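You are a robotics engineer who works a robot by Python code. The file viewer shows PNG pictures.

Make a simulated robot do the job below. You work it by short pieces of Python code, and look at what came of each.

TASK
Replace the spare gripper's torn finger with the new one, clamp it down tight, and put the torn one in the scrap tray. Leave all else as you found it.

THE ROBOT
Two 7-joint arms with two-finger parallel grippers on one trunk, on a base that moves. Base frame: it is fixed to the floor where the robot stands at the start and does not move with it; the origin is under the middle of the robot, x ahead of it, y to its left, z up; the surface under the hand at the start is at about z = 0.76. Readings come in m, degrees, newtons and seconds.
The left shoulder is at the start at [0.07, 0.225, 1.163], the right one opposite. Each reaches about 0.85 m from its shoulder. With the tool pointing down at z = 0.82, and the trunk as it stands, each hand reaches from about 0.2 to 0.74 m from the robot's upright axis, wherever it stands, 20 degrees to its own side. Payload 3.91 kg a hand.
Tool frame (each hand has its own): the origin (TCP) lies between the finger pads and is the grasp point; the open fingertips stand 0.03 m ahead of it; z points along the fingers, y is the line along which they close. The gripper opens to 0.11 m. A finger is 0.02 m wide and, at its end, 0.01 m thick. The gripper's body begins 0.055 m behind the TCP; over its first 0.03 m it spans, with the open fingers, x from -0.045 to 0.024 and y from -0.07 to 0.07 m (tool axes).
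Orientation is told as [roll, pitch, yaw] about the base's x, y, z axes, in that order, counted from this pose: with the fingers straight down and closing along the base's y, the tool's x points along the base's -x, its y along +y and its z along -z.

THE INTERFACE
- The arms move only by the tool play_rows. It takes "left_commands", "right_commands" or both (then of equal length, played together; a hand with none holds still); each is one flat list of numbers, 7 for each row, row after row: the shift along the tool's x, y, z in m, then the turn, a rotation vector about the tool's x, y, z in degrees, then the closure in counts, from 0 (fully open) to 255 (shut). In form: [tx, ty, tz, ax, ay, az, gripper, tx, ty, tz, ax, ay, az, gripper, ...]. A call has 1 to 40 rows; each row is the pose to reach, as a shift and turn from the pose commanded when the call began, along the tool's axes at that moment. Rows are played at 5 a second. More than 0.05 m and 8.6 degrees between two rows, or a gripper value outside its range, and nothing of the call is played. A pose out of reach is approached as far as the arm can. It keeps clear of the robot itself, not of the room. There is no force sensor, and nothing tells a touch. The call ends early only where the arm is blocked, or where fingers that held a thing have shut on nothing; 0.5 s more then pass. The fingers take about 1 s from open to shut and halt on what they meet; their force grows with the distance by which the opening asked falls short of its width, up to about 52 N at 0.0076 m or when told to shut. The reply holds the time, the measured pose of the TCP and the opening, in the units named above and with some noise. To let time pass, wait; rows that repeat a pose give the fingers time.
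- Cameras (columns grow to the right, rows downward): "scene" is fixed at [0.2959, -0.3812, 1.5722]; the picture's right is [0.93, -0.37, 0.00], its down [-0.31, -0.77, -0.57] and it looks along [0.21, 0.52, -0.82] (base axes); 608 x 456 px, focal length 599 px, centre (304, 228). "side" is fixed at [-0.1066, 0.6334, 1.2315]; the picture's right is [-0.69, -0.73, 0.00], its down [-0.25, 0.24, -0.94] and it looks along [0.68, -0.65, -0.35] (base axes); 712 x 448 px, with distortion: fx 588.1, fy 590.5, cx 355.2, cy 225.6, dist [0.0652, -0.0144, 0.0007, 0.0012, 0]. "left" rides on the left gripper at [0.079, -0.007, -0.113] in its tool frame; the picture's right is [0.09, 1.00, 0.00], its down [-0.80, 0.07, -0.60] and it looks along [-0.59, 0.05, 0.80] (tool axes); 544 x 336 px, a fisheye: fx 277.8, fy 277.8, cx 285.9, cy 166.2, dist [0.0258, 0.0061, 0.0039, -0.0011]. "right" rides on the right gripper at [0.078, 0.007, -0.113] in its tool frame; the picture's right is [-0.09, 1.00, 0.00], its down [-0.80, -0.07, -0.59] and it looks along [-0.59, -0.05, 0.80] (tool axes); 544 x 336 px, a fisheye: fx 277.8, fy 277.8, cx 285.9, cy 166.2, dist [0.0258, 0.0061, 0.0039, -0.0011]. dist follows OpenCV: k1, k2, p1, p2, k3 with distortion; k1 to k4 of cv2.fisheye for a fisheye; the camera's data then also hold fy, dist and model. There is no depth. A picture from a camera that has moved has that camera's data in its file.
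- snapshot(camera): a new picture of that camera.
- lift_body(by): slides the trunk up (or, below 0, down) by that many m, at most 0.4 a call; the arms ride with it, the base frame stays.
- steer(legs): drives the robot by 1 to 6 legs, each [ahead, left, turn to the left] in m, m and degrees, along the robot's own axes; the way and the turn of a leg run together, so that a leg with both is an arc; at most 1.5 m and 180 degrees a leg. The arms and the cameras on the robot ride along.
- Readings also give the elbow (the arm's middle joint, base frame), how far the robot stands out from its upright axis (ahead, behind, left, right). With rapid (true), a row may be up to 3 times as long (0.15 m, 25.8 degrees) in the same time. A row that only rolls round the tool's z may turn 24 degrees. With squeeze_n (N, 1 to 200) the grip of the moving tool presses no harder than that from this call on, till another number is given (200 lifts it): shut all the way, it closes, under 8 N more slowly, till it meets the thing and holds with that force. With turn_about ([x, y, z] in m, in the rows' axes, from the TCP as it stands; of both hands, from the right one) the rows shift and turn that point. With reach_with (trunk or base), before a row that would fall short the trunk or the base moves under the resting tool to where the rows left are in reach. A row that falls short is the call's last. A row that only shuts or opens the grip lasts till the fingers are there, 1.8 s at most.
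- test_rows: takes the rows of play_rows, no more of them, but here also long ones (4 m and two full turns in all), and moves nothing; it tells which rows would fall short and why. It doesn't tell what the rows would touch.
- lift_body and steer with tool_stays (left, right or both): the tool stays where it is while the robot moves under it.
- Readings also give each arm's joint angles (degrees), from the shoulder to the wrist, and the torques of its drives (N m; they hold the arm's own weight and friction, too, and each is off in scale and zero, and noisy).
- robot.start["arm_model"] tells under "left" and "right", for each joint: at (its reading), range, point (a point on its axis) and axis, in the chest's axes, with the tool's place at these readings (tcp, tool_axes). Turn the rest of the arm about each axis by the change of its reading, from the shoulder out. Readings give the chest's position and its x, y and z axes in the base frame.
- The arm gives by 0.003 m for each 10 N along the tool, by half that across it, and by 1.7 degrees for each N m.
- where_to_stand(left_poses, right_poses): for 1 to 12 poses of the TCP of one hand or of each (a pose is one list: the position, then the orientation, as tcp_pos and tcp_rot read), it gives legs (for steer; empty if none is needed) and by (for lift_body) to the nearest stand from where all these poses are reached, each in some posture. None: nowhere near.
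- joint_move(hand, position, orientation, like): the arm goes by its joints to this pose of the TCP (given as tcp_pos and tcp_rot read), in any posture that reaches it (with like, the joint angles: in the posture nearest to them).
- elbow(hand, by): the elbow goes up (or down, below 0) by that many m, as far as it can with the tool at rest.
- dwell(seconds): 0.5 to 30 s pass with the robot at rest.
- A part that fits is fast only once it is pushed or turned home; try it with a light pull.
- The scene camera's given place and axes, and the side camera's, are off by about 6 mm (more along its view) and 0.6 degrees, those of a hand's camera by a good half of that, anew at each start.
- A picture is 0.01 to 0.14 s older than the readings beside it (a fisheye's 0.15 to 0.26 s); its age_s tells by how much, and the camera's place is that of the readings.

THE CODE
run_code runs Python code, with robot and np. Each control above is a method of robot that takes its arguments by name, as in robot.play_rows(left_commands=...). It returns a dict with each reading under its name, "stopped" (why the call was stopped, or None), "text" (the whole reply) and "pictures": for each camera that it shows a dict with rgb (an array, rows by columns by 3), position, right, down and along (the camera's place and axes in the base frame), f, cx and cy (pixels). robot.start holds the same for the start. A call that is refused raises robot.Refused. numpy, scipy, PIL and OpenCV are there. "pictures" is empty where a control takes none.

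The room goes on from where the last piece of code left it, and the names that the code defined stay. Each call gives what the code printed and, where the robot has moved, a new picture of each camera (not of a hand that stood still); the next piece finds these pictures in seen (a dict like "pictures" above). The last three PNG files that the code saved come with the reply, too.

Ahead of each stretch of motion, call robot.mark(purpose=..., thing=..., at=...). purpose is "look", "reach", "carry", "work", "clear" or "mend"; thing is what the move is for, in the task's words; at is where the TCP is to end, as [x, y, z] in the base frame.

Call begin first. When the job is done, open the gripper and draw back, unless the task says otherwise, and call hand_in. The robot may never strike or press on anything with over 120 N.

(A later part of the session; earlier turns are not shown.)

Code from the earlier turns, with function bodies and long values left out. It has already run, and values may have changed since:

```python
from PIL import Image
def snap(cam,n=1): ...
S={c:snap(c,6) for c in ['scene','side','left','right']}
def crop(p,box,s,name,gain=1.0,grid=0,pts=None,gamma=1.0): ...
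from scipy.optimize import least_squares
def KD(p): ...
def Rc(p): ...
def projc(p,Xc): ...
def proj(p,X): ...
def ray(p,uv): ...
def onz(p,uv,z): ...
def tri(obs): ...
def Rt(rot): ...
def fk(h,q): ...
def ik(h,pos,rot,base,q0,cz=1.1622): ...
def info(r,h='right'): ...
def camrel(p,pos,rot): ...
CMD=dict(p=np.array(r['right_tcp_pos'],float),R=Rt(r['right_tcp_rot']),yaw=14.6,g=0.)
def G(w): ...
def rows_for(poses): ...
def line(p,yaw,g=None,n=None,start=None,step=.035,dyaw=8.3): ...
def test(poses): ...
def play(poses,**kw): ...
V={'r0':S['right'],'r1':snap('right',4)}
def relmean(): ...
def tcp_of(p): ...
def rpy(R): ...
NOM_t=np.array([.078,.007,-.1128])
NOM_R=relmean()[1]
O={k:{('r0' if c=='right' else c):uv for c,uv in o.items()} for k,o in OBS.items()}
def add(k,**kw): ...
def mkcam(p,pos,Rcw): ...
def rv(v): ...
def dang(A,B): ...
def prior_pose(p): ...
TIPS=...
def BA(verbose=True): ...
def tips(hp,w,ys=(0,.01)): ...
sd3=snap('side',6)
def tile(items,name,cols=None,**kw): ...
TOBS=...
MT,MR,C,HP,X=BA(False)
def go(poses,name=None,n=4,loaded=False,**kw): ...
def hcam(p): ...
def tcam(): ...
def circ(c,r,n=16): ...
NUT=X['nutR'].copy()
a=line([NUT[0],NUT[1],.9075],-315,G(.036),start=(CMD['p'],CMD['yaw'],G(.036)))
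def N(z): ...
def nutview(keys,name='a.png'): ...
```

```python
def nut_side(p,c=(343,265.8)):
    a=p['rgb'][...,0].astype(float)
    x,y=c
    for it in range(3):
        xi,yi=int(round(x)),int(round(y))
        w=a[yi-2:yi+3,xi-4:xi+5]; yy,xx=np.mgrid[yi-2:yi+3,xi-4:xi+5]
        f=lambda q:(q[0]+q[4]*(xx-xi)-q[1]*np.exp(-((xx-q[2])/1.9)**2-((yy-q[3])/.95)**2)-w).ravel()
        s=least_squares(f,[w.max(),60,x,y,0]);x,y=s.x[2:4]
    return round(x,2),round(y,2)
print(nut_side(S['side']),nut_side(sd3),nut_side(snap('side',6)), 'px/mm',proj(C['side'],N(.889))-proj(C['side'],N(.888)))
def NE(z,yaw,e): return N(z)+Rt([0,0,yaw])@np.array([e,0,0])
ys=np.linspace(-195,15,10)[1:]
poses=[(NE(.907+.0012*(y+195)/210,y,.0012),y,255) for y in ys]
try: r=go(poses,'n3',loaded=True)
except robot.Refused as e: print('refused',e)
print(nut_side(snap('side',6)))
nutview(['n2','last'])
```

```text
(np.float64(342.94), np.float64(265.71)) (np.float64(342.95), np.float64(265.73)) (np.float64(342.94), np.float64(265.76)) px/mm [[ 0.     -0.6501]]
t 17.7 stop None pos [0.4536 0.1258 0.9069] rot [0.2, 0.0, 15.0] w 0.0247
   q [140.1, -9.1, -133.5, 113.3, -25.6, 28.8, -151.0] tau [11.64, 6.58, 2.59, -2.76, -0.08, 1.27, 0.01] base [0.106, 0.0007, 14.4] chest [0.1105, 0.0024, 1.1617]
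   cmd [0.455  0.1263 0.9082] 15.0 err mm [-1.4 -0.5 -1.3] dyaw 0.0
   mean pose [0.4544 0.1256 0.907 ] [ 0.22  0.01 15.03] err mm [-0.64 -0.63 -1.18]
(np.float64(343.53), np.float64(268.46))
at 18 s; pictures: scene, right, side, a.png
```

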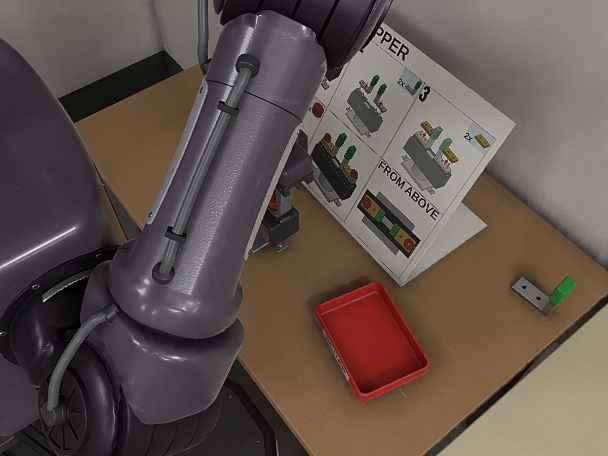

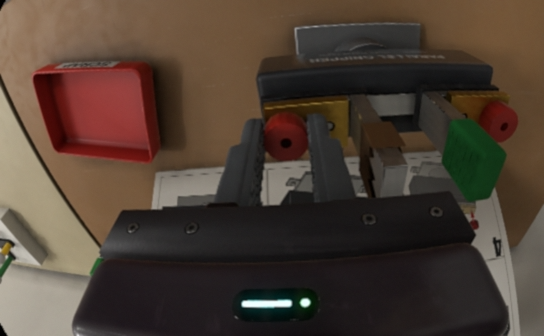

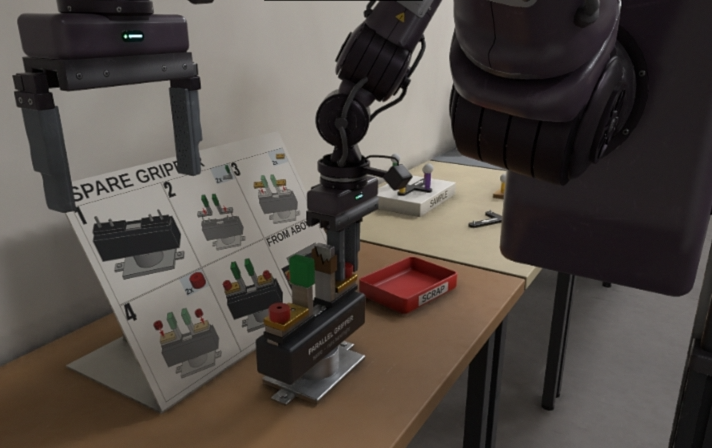

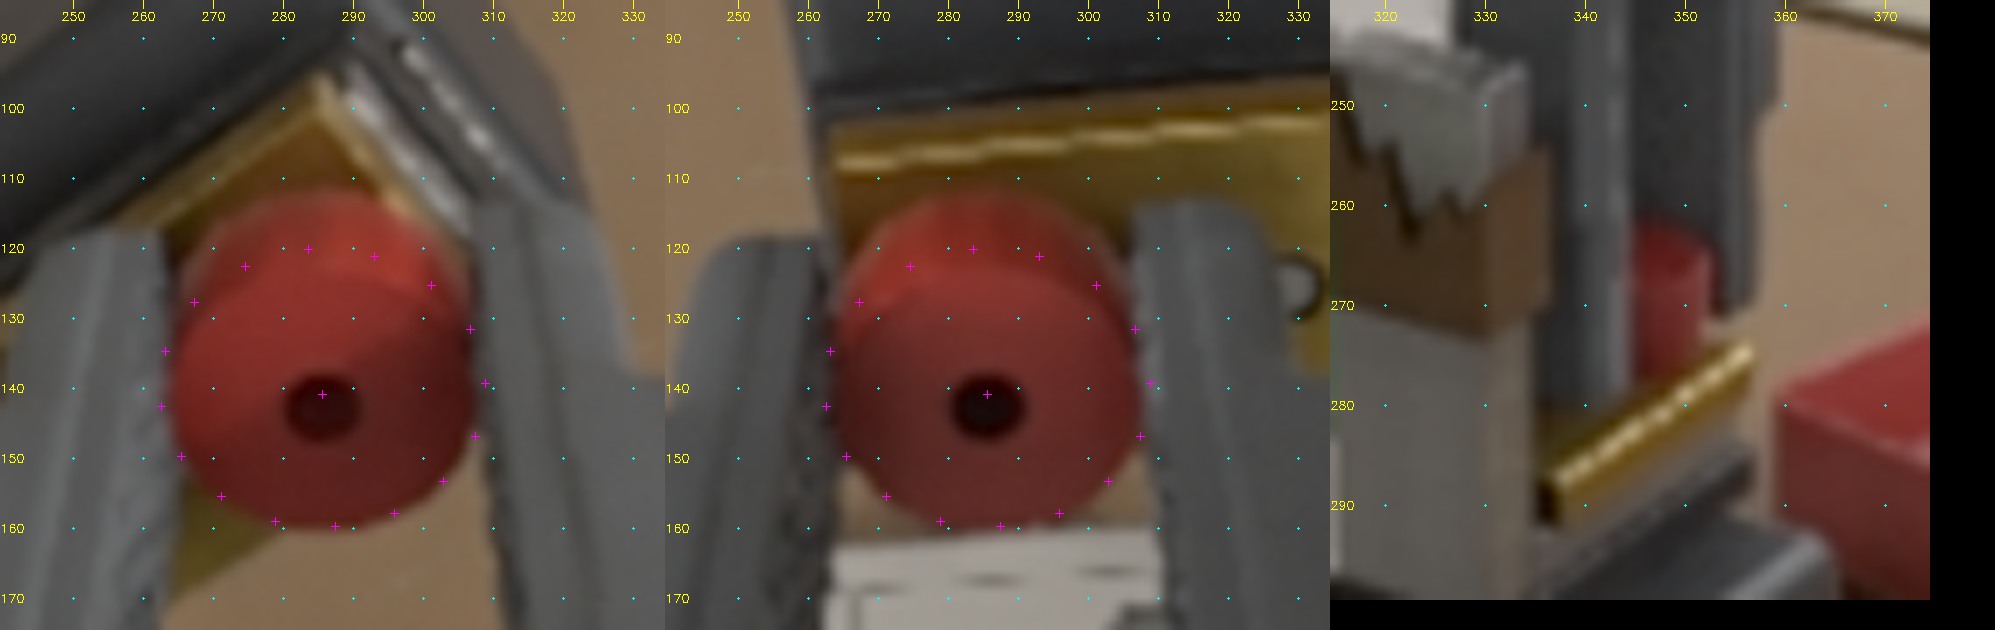

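```python
sdn3=snap('side',6)
r=go([(NE(.910,23,.0012),23,255),(NE(.9115,31,.0012),31,255)],'n4',loaded=True)
nutview(['n3','last'])
tile([(S['side'],(325,250,365,295),14),(sdn3,(325,250,365,295),14),(snap('side',6),(325,250,365,295),14)],'b.png',gamma=.6,grid=5)
```

```text
t 18.4 stop None pos [0.4537 0.1256 0.9069] rot [0.3, 0.1, 31.2] w 0.0247
   q [142.1, -10.8, -135.2, 113.5, -22.0, 29.4, -165.6] tau [13.38, 9.17, 2.21, -4.42, -0.08, 1.22, 0.05] base [0.106, 0.0006, 14.4] chest [0.1106, 0.0026, 1.1616]
   cmd [0.4552 0.126  0.9115] 31 err mm [-1.5 -0.4 -4.6] dyaw 0.2
   mean pose [0.4547 0.1258 0.9066] [ 0.26  0.09 31.22] err mm [-0.48 -0.18 -4.92]
at 18 s; pictures: scene, right, side, a.png, b.png
```

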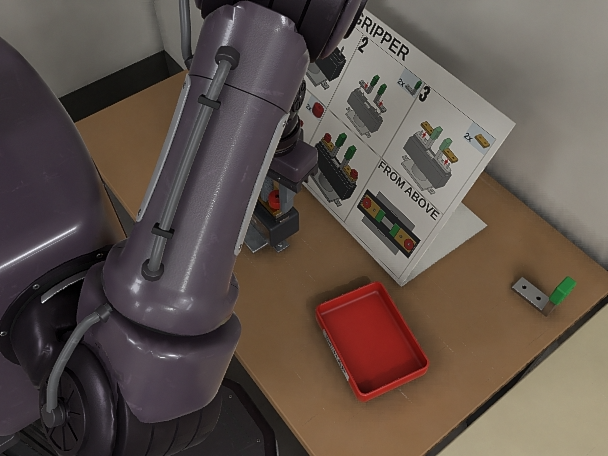

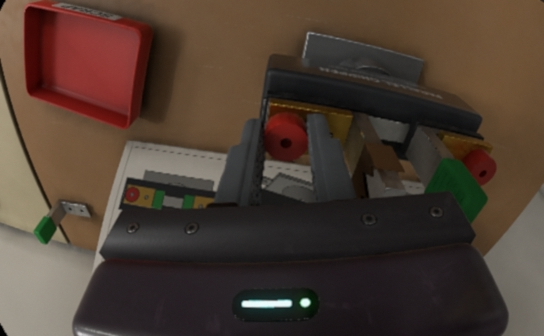

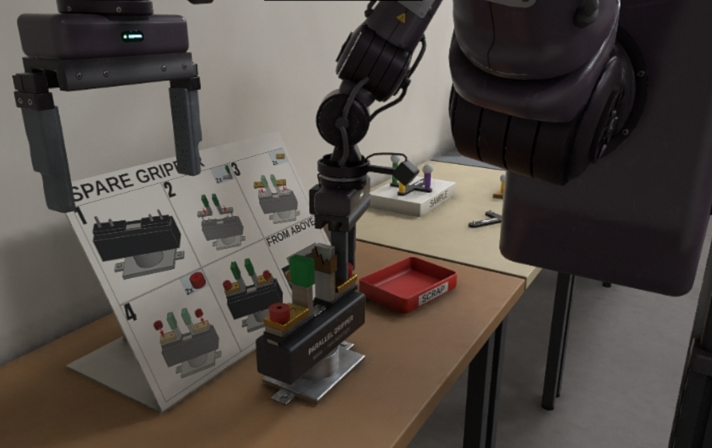

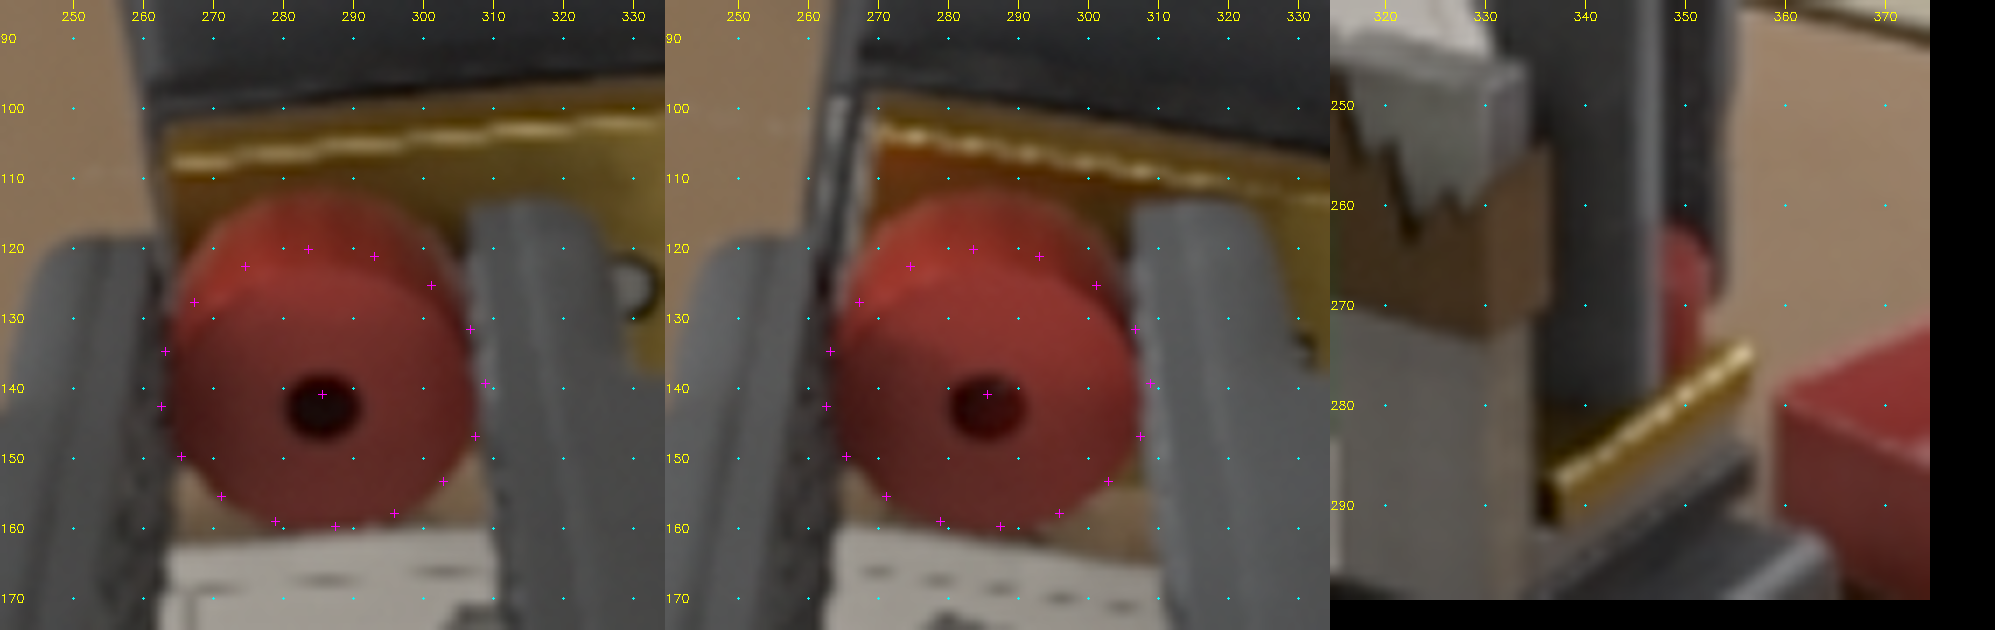

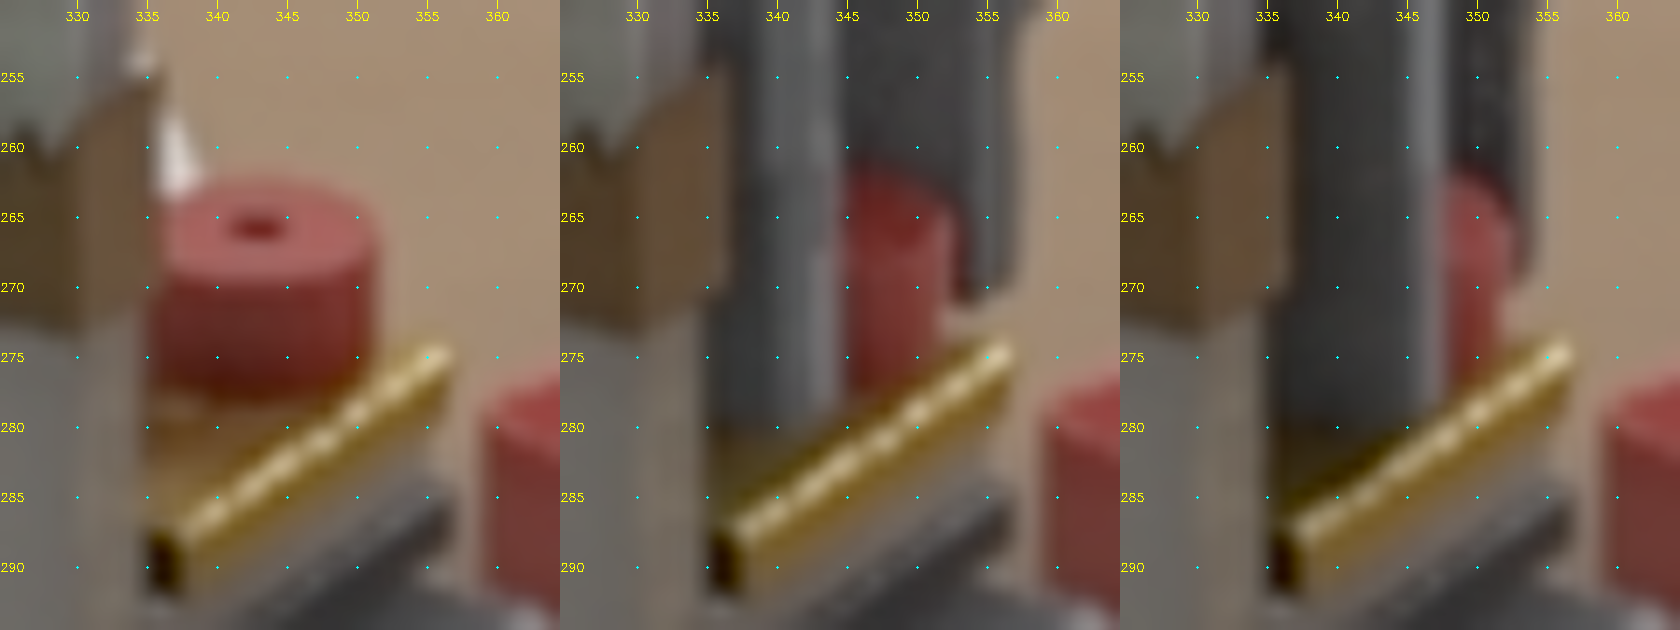

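```python
def roll(y0,y1,z0,z1,g,e=0,dy=23.5):
    n=int(np.ceil(abs(y1-y0)/dy))
    return [(NE(z0+(z1-z0)*s,y0+(y1-y0)*s,e),y0+(y1-y0)*s,g) for s in np.arange(1,n+1)/n]
GO=G(.034)
robot.mark(purpose='work',thing='nut of the torn finger',at=list(N(.910)))
p0=NE(.9075,31,.0008)
r=go([(p0,31,255),(p0,31,GO)]+roll(31,-318,.9075,.9075,GO),'n5')
print(proj(hcam(V['n5']),N(.8882)))
nutview(['n0','last'])
```

```text
t 23.0 stop None pos [0.4538 0.1259 0.9064] rot [-0.2, 0.1, 41.9] w 0.0337
   q [108.7, 6.7, -105.9, 107.5, -71.7, 13.6, 163.1] tau [13.36, 1.97, 5.02, -2.18, -0.22, 0.04, 0.08] base [0.106, 0.0006, 14.4] chest [0.1102, 0.0014, 1.1628]
   cmd [0.4562 0.1266 0.9075] -318.0 err mm [-2.4 -0.7 -1.1] dyaw -0.1
   mean pose [0.4543 0.1261 0.9067] [-0.12  0.08 41.92] err mm [-1.86 -0.43 -0.84]
[[284.7493 142.4108]]
at 23 s; pictures: scene, right, side, a.png
```

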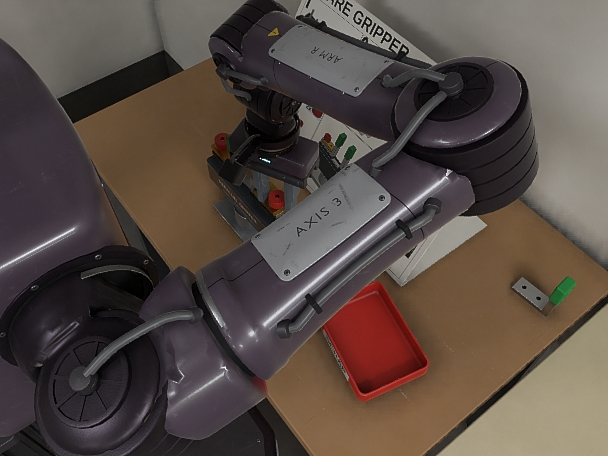

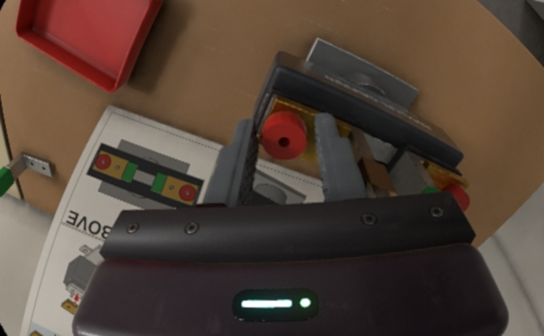

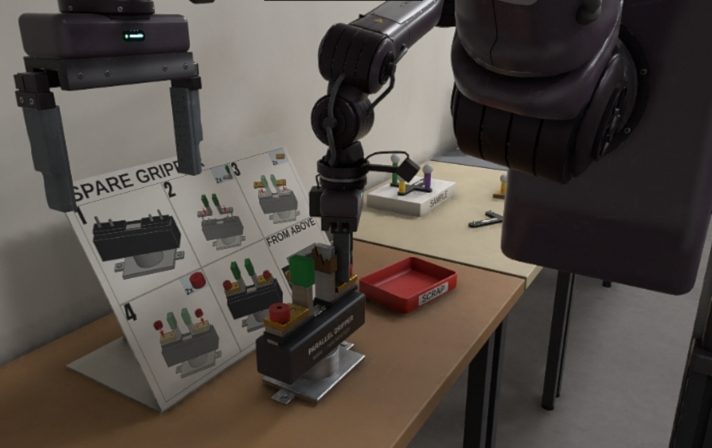

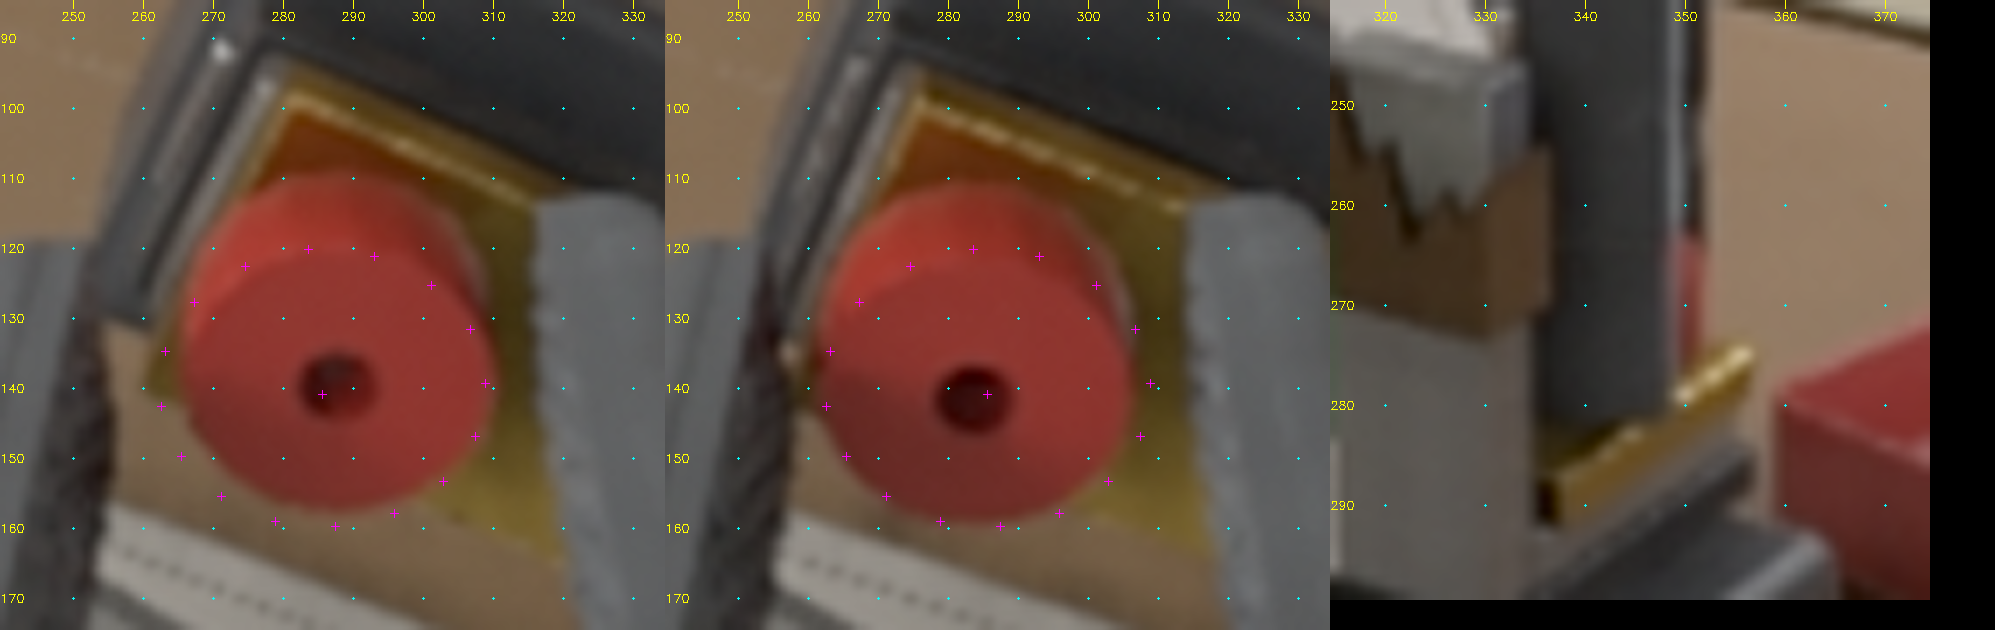

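```python
r=go([(CMD['p'],-318,255)]+roll(-318,-143,.9075,.910,255,e=.0004),'n6',loaded=True)
print(nut_side(snap('side',6),(343,265)))
r=go(roll(-143,31,.910,.912,255,e=.0004),'n7',loaded=True)
nutview(['n6','last'])
```

```text
t 26.1 stop None pos [0.4559 0.1258 0.9076] rot [0.0, -0.2, -143.1] w 0.024
   q [129.2, -1.5, -124.1, 111.2, -44.3, 25.3, -1.4] tau [14.52, 6.95, 4.49, -4.67, -0.28, -0.34, 0.13] base [0.106, 0.0006, 14.4] chest [0.1122, 0.0012, 1.1635]
   cmd [0.4565 0.1268 0.91  ] -143.0 err mm [-0.6 -1.  -2.4] dyaw -0.1
   mean pose [0.4561 0.1265 0.9076] [  -0.03   -0.19 -143.09] err mm [-0.42 -0.35 -2.42]
(np.float64(345.06), np.float64(264.42))
t 28.2 stop None pos [0.4561 0.1249 0.9085] rot [0.0, 0.0, 31.2] w 0.0239
   q [140.8, -9.7, -134.0, 113.1, -24.7, 29.3, -166.8] tau [14.64, 10.65, 2.58, -5.81, -0.45, 0.4, -0.04] base [0.106, 0.0007, 14.4] chest [0.1104, 0.0029, 1.1621]
   cmd [0.4558 0.1264 0.912 ] 31.0 err mm [ 0.3 -1.5 -3.5] dyaw 0.2
   mean pose [0.4559 0.1254 0.9082] [ 0.04  0.01 31.22] err mm [ 0.02 -0.96 -3.76]
at 28 s; pictures: scene, right, side, a.png
```

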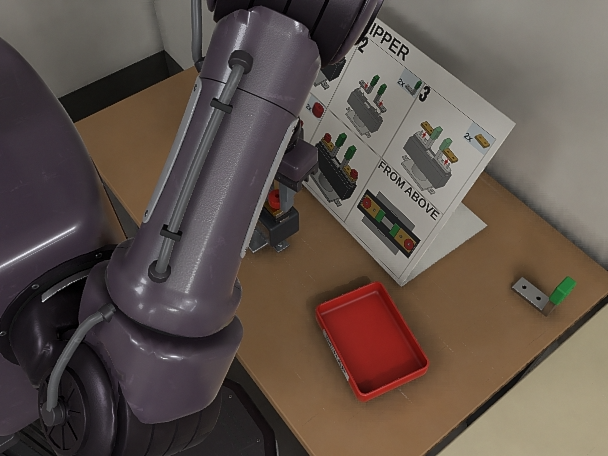

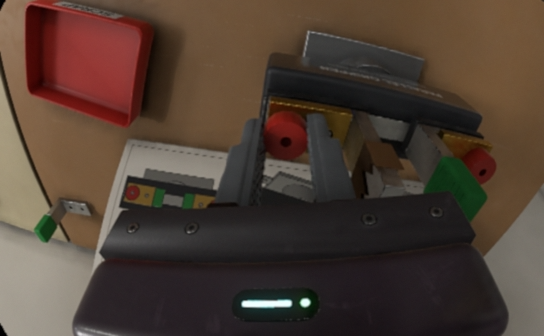

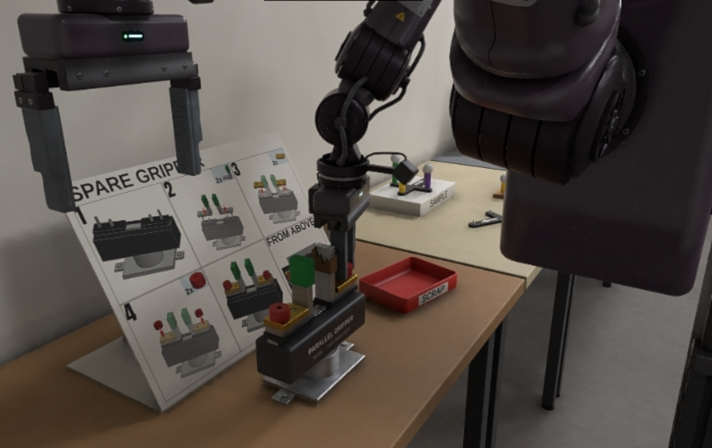

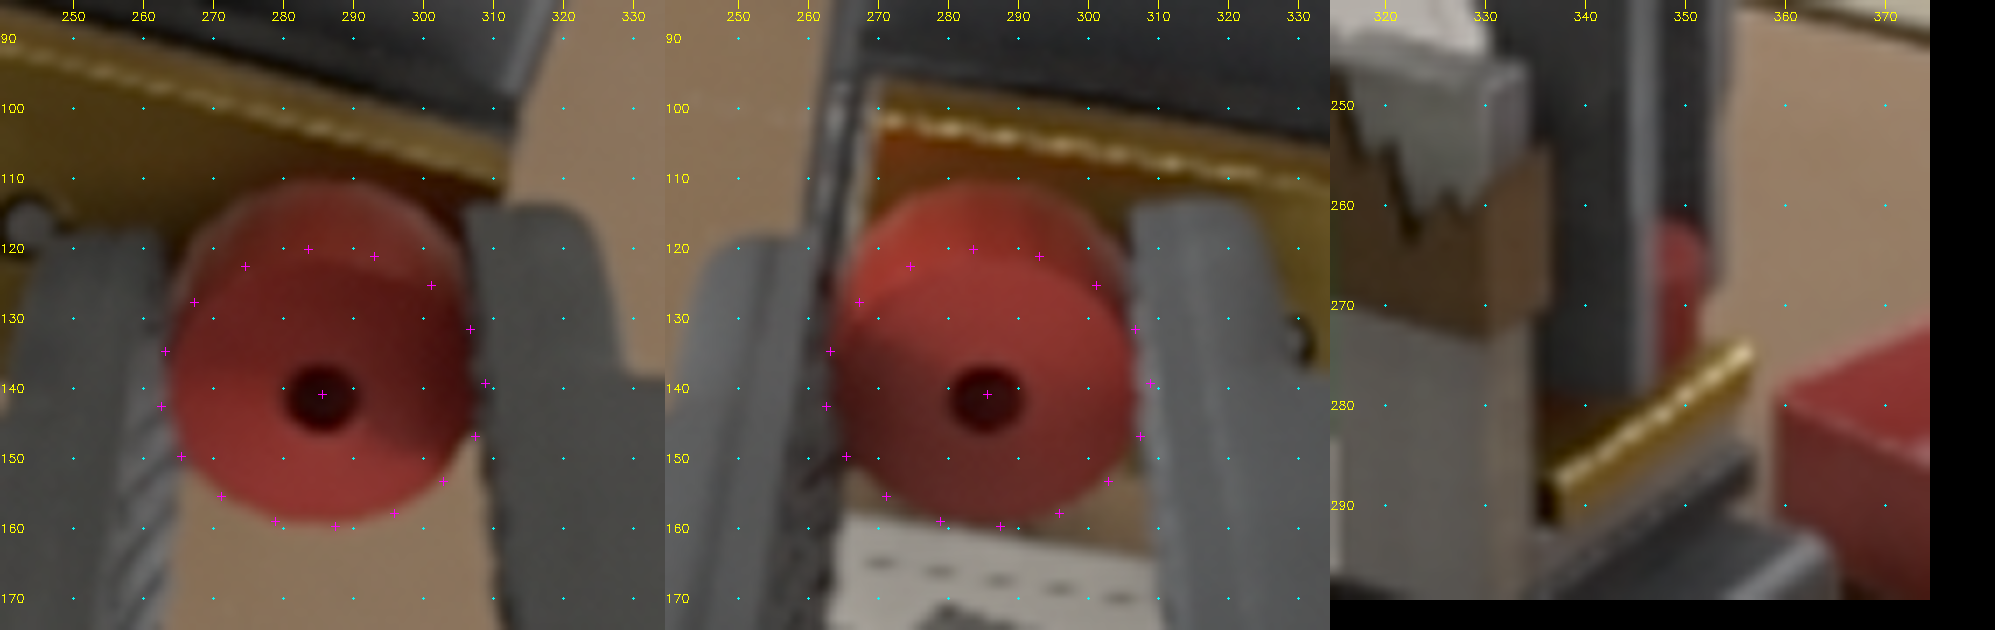

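```python
TURNED=346+349
z=.9087
p0=NE(z,31,.0003)
r=go([(p0,31,255),(p0,31,GO)]+roll(31,-318,z,z,GO),'n8')
r=go([(CMD['p'],-318,255)]+roll(-318,-170,z,z+.0035,255,e=.0002),'n9',loaded=True)
print(nut_side(snap('side',6),(343,264.5)))
nutview(['n8','last'])
```

```text
t 32.5 stop None pos [0.4562 0.1259 0.9119] rot [-0.2, 0.1, 41.9] w 0.0342
   q [108.7, 7.1, -104.9, 107.4, -72.6, 13.8, 162.6] tau [13.58, 2.73, 5.33, -1.66, -0.17, 0.25, 0.12] base [0.106, 0.0006, 14.4] chest [0.1124, 0.0014, 1.1634]
   cmd [0.4562 0.1266 0.9087] -318.0 err mm [ 0.  -0.7  3.2] dyaw -0.1
   mean pose [0.457  0.1262 0.9109] [-0.15  0.1  41.9 ] err mm [ 0.81 -0.41  2.24]
t 34.9 stop None pos [0.4546 0.1265 0.9108] rot [0.1, -0.4, -170.0] w 0.0244
   q [125.5, 1.1, -120.2, 110.6, -50.6, 23.9, 22.8] tau [15.08, 5.54, 4.34, -4.94, -0.75, -0.32, 0.01] base [0.106, 0.0006, 14.4] chest [0.1121, 0.0016, 1.1629]
   cmd [0.4564 0.1266 0.9122] -170.0 err mm [-1.8 -0.1 -1.4] dyaw 0.0
   mean pose [0.4555 0.1259 0.9106] [   0.1    -0.42 -169.95] err mm [-0.89 -0.66 -1.56]
(np.float64(343.95), np.float64(264.14))
at 35 s; pictures: scene, right, side, a.png
```

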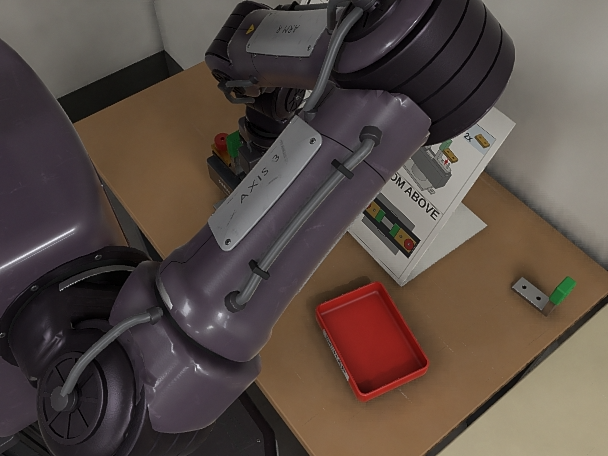

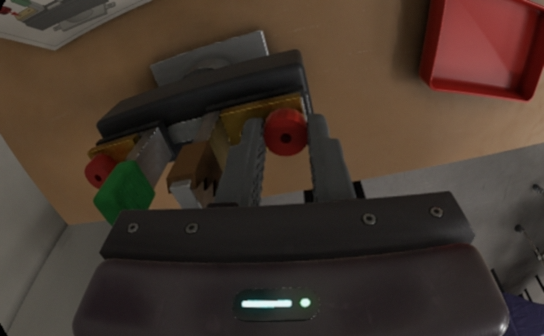

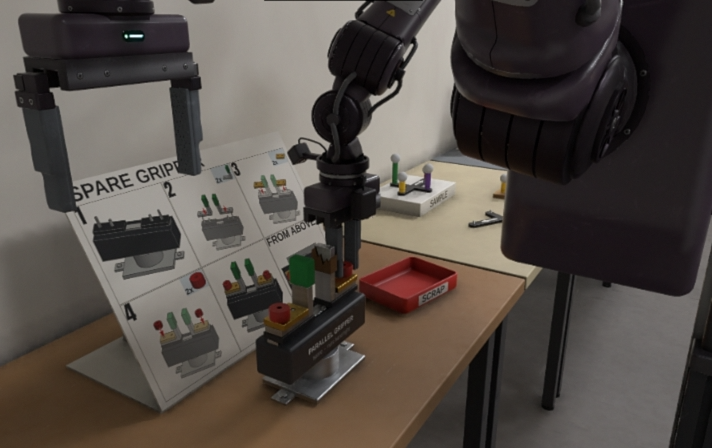

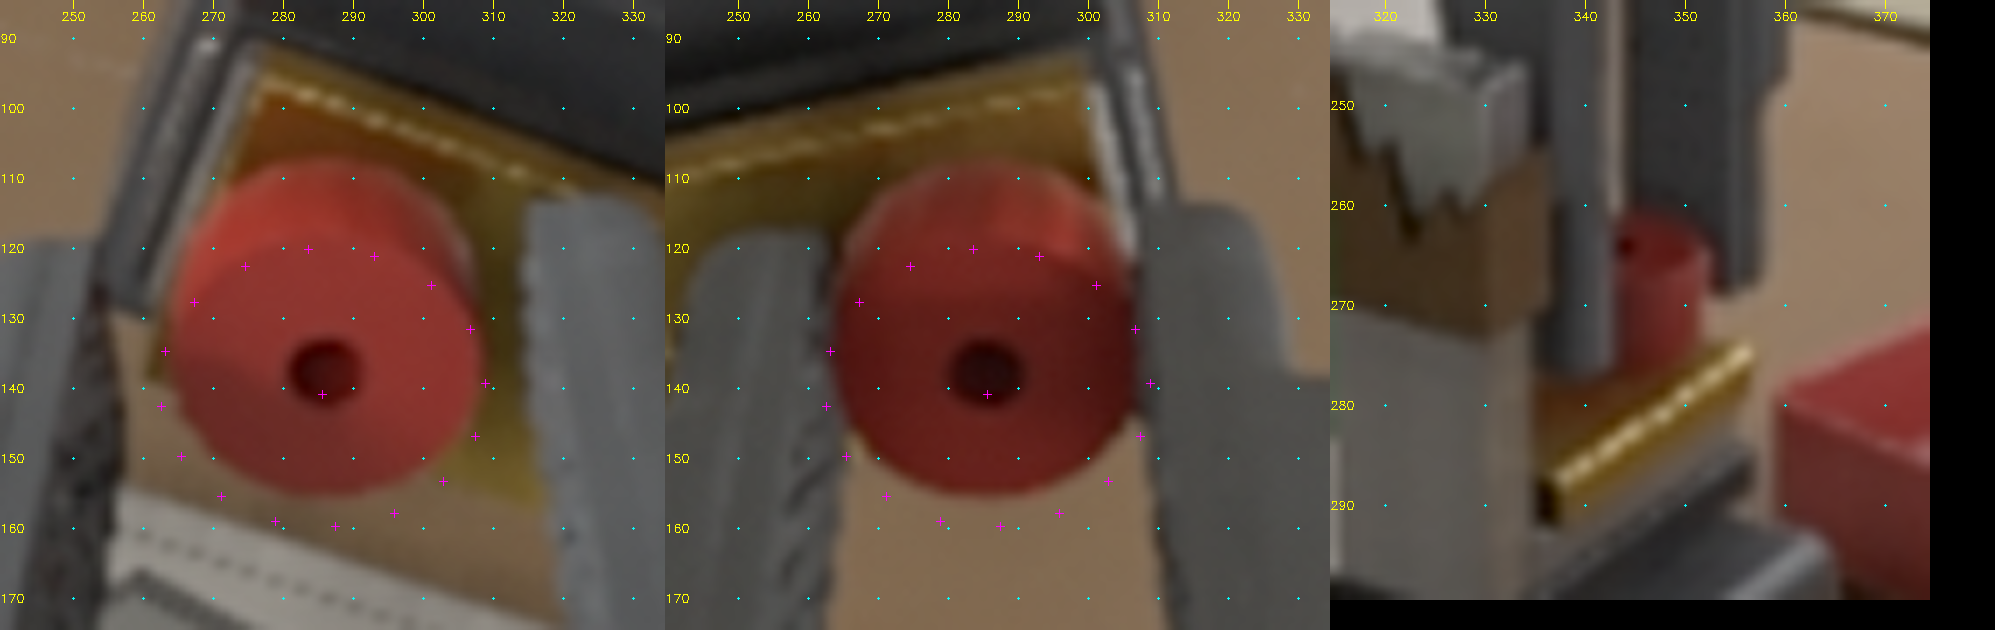

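```python
r=go(roll(-170,31,.9122,.914,255,e=-.0007),'n10',loaded=True)
TURNED+=349
nutview(['n9','last'])
```

```text
t 37.1 stop None pos [0.4553 0.1278 0.9128] rot [-0.2, -0.1, 31.0] w 0.0244
   q [142.0, -10.5, -134.5, 112.9, -23.4, 30.2, -165.9] tau [13.06, 8.66, 3.03, -5.7, 0.31, -0.04, 0.02] base [0.106, 0.0006, 14.4] chest [0.1126, 0.0014, 1.1632]
   cmd [0.4568 0.1269 0.914 ] 31.0 err mm [-1.5  0.9 -1.2] dyaw 0.0
   mean pose [0.4564 0.1272 0.9121] [-0.16 -0.1  30.99] err mm [-0.36  0.25 -1.93]
at 37 s; pictures: scene, right, side, a.png
```

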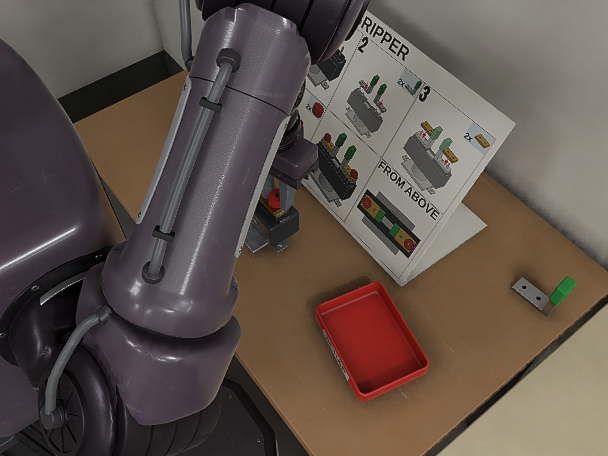

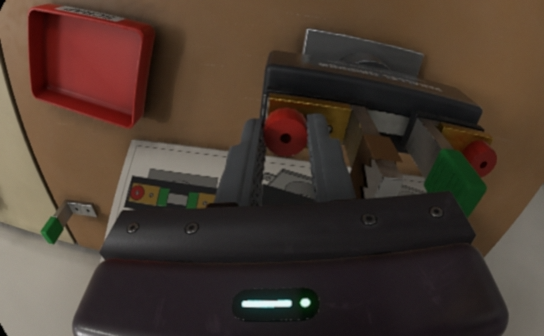

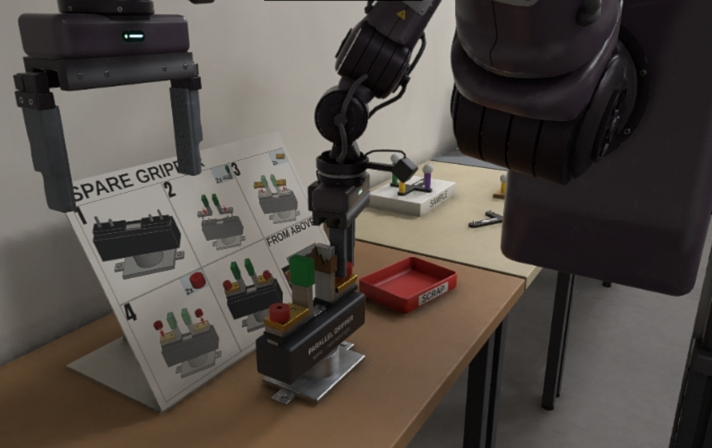

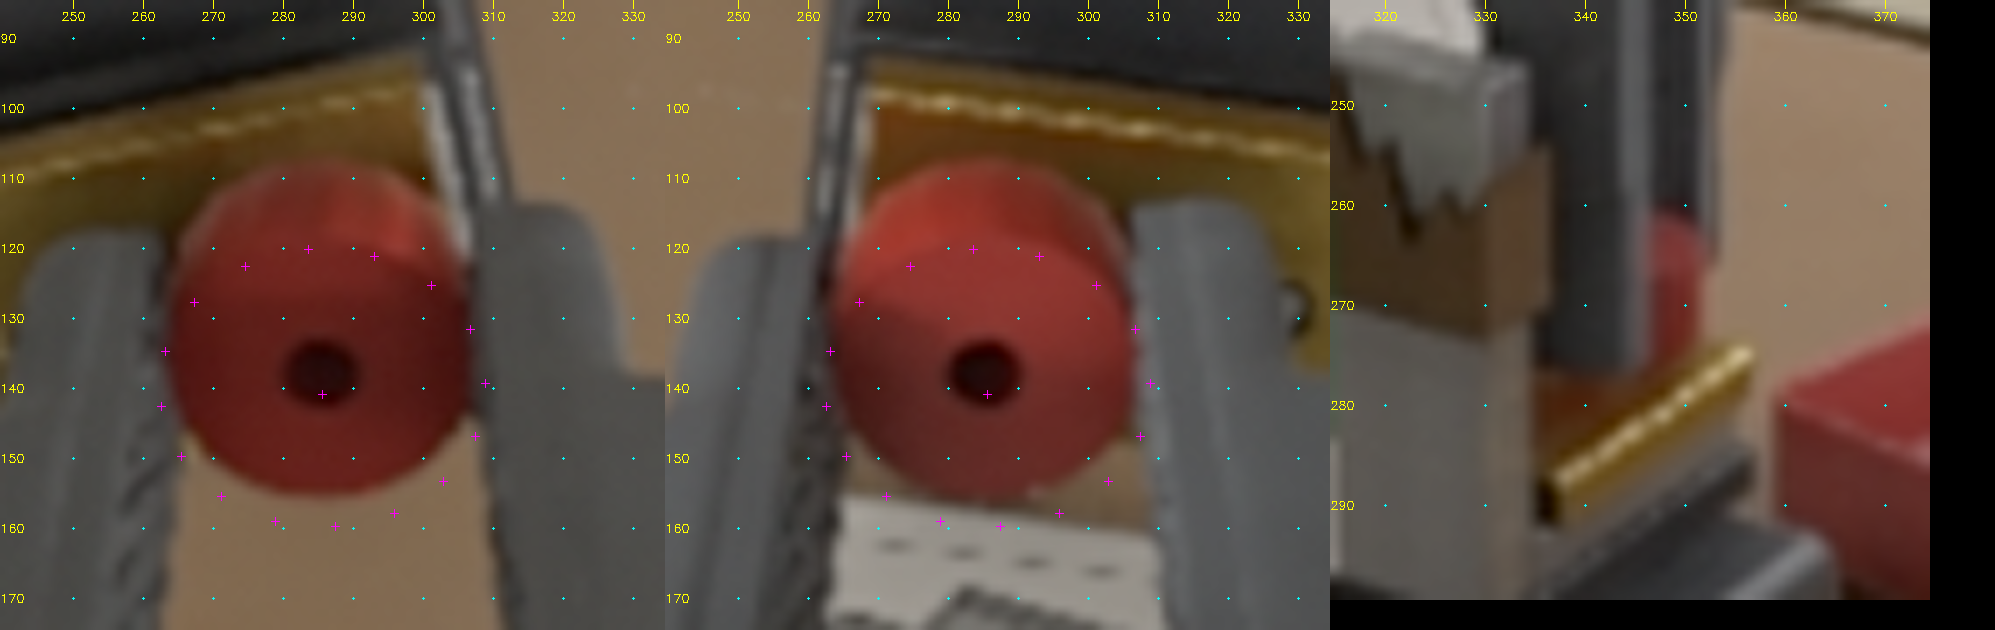

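```python
p0=NE(.911,31,-.0005)
r=go([(p0,31,255),(p0,31,GO)]+roll(31,-318,.910,.909,GO),'n11')
r=go([(CMD['p'],-318,255)]+roll(-318,-200,.909,.9125,255),'n12',loaded=True)
print(nut_side(snap('side',6),(343,263.5)))
nutview(['n11','last'])
```

```text
t 42.1 stop None pos [0.4562 0.1265 0.9093] rot [0.0, -0.2, 41.9] w 0.0342
   q [108.7, 7.1, -105.2, 107.6, -72.1, 13.5, 162.7] tau [12.55, 1.33, 5.04, -1.99, 0.03, 0.07, 0.04] base [0.106, 0.0006, 14.4] chest [0.111, 0.0019, 1.1623]
   cmd [0.4562 0.1266 0.909 ] -318.0 err mm [ 0.  -0.1  0.3] dyaw -0.1
   mean pose [0.4563 0.1262 0.9091] [ 0.08 -0.17 41.93] err mm [ 0.16 -0.39  0.09]
t 44.3 stop None pos [0.4554 0.1269 0.9087] rot [0.2, -0.2, 160.1] w 0.0245
   q [122.3, 2.2, -117.8, 110.0, -54.7, 21.9, 51.1] tau [15.62, 6.11, 5.96, -5.33, 0.25, -0.61, 0.04] base [0.106, 0.0006, 14.4] chest [0.1109, 0.0016, 1.1626]
   cmd [0.4562 0.1266 0.9125] -200.0 err mm [-0.8  0.3 -3.8] dyaw 0.1
   mean pose [0.4559 0.1271 0.9085] [  0.16  -0.14 160.09] err mm [-0.27  0.48 -3.95]
(np.float64(342.75), np.float64(264.07))
at 44 s; pictures: scene, right, side, a.png
```

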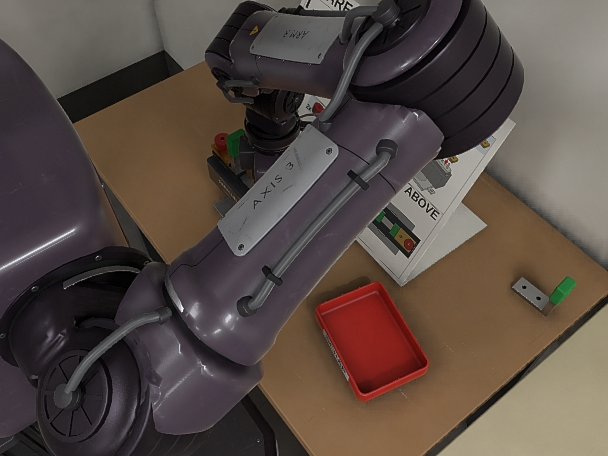

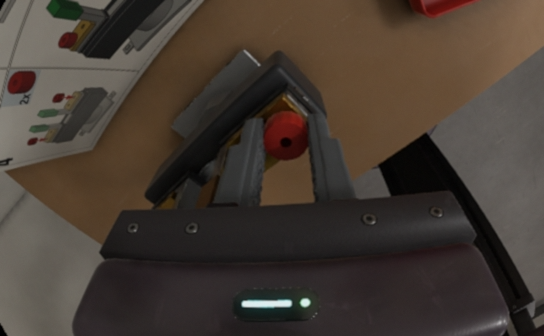

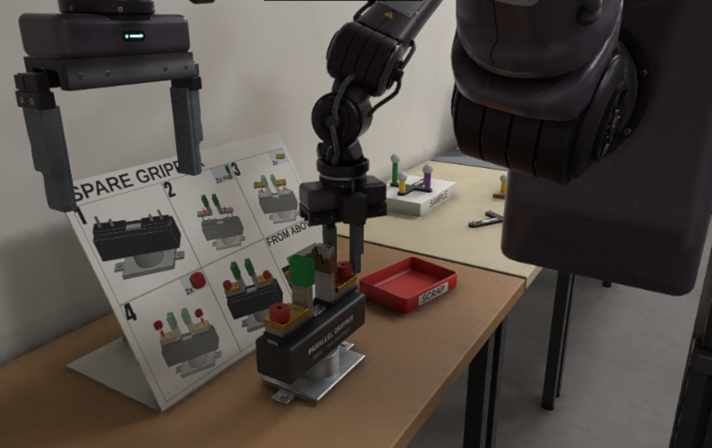

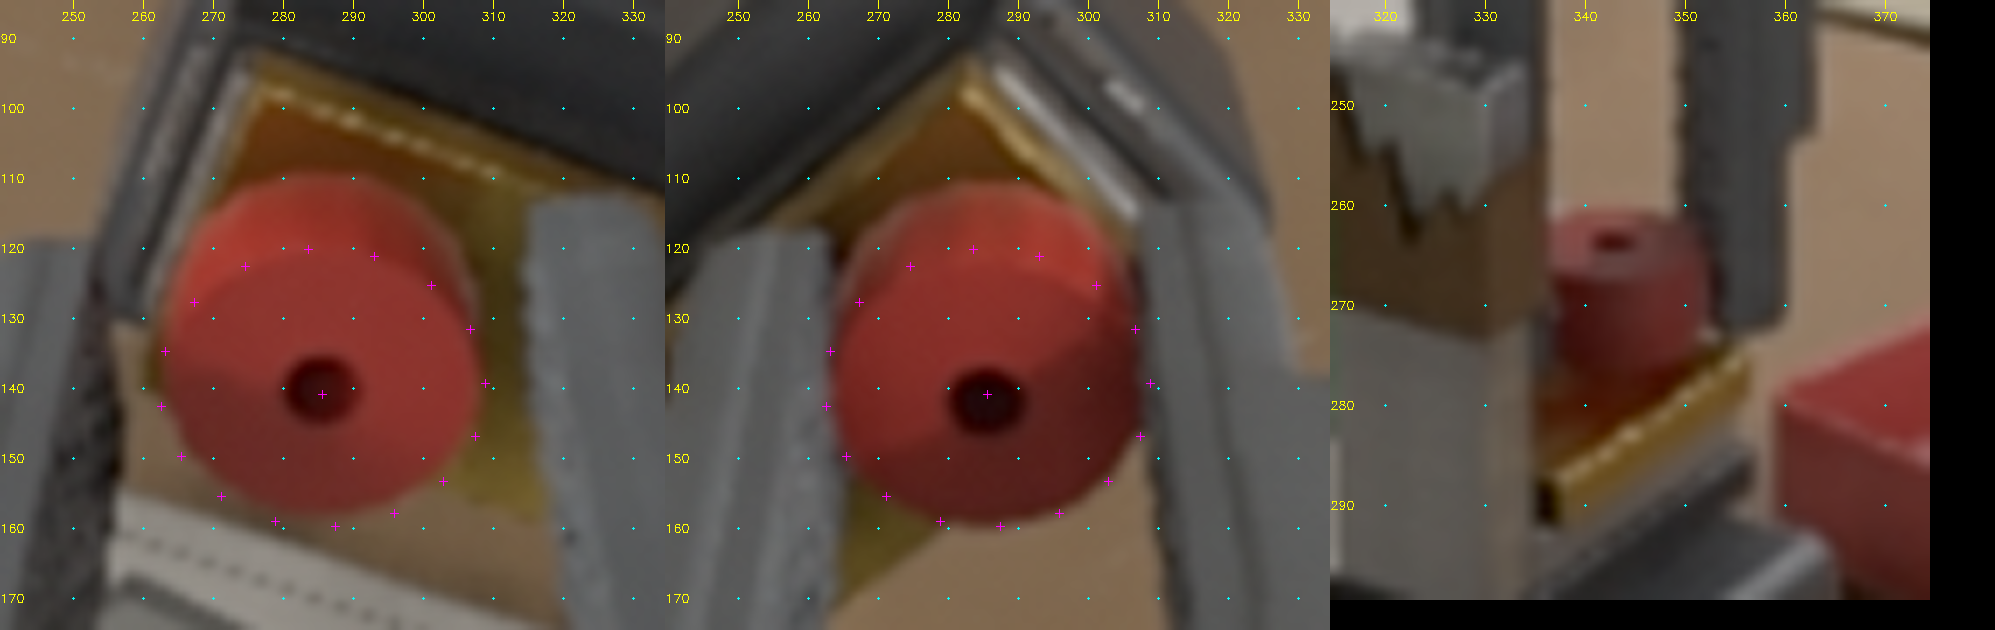

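```python
def mz(k='last'):
    p=dict(V[k],loaded=True); return prior_pose(p)[0]
r=go(roll(-200,31,.9125,.9135,255),'n13',loaded=True);TURNED+=349
zg=.9085
free=mz()[2]-zg>.003
print('turned',TURNED/360,'rise',mz()[2]-zg,free)
def stroke():
    global TURNED
    z=.9068+.0008*TURNED/360
    p0=N(z)
    go([(p0,31,255),(p0,31,GO)]+roll(31,-318,z,z,GO),'open')
    zg=mz()[2]
    go([(CMD['p'],-318,255)]+roll(-318,-200,z,z+.0025,255)+roll(-200,31,z+.0025,z+.005,255),'end',loaded=True);TURNED+=349
    rise=mz()[2]-zg
    print('== turned',TURNED/360,'rise',rise)
    return rise>.0025 or CMD['p'][2]-mz()[2]<.0012
if not free: free=stroke()
nutview(['n12','last'])
```

```text
t 46.9 stop None pos [0.4565 0.1258 0.9097] rot [0.1, -0.1, 30.9] w 0.0245
   q [142.8, -11.3, -135.5, 113.3, -21.2, 29.9, -164.9] tau [14.6, 11.39, 2.08, -7.94, -0.19, -0.11, 0.01] base [0.106, 0.0006, 14.4] chest [0.1115, 0.0021, 1.1621]
   cmd [0.4562 0.1266 0.9135] 31.0 err mm [ 0.3 -0.8 -3.8] dyaw -0.1
   mean pose [0.4568 0.1256 0.9099] [ 0.14 -0.09 30.9 ] err mm [ 0.57 -0.96 -3.65]
turned 3.8694444444444445 rise 0.0013501346173920847 False
t 51.3 stop None pos [0.4571 0.1255 0.9092] rot [-0.1, 0.2, 42.1] w 0.0339
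   q [109.7, 6.6, -106.1, 107.5, -71.2, 14.6, 162.9] tau [12.87, 2.33, 4.91, -2.04, -0.08, 0.17, 0.07] base [0.106, 0.0006, 14.4] chest [0.1111, 0.0018, 1.1619]
   cmd [0.4562 0.1266 0.9099] -318.0 err mm [ 0.9 -1.1 -0.7] dyaw 0.1
   mean pose [0.4567 0.1262 0.9091] [-0.02  0.21 42.1 ] err mm [ 0.55 -0.37 -0.75]
t 55.8 stop None pos [0.4546 0.1246 0.915 ] rot [0.0, -0.1, 31.2] w 0.0242
   q [142.0, -9.8, -134.0, 113.3, -23.9, 30.1, -166.3] tau [10.14, 6.67, 1.47, -4.18, 0.0, 0.35, 0.06] base [0.106, 0.0006, 14.4] chest [0.1105, 0.0019, 1.1627]
   cmd [0.4562 0.1266 0.9149] 31.0 err mm [-1.6 -2.   0.1] dyaw 0.2
   mean pose [0.4549 0.1255 0.9148] [-0.01 -0.11 31.22] err mm [-1.32 -1.09 -0.11]
== turned 4.838888888888889 rise 0.005633511884382658
at 56 s; pictures: scene, right, side, a.png
```

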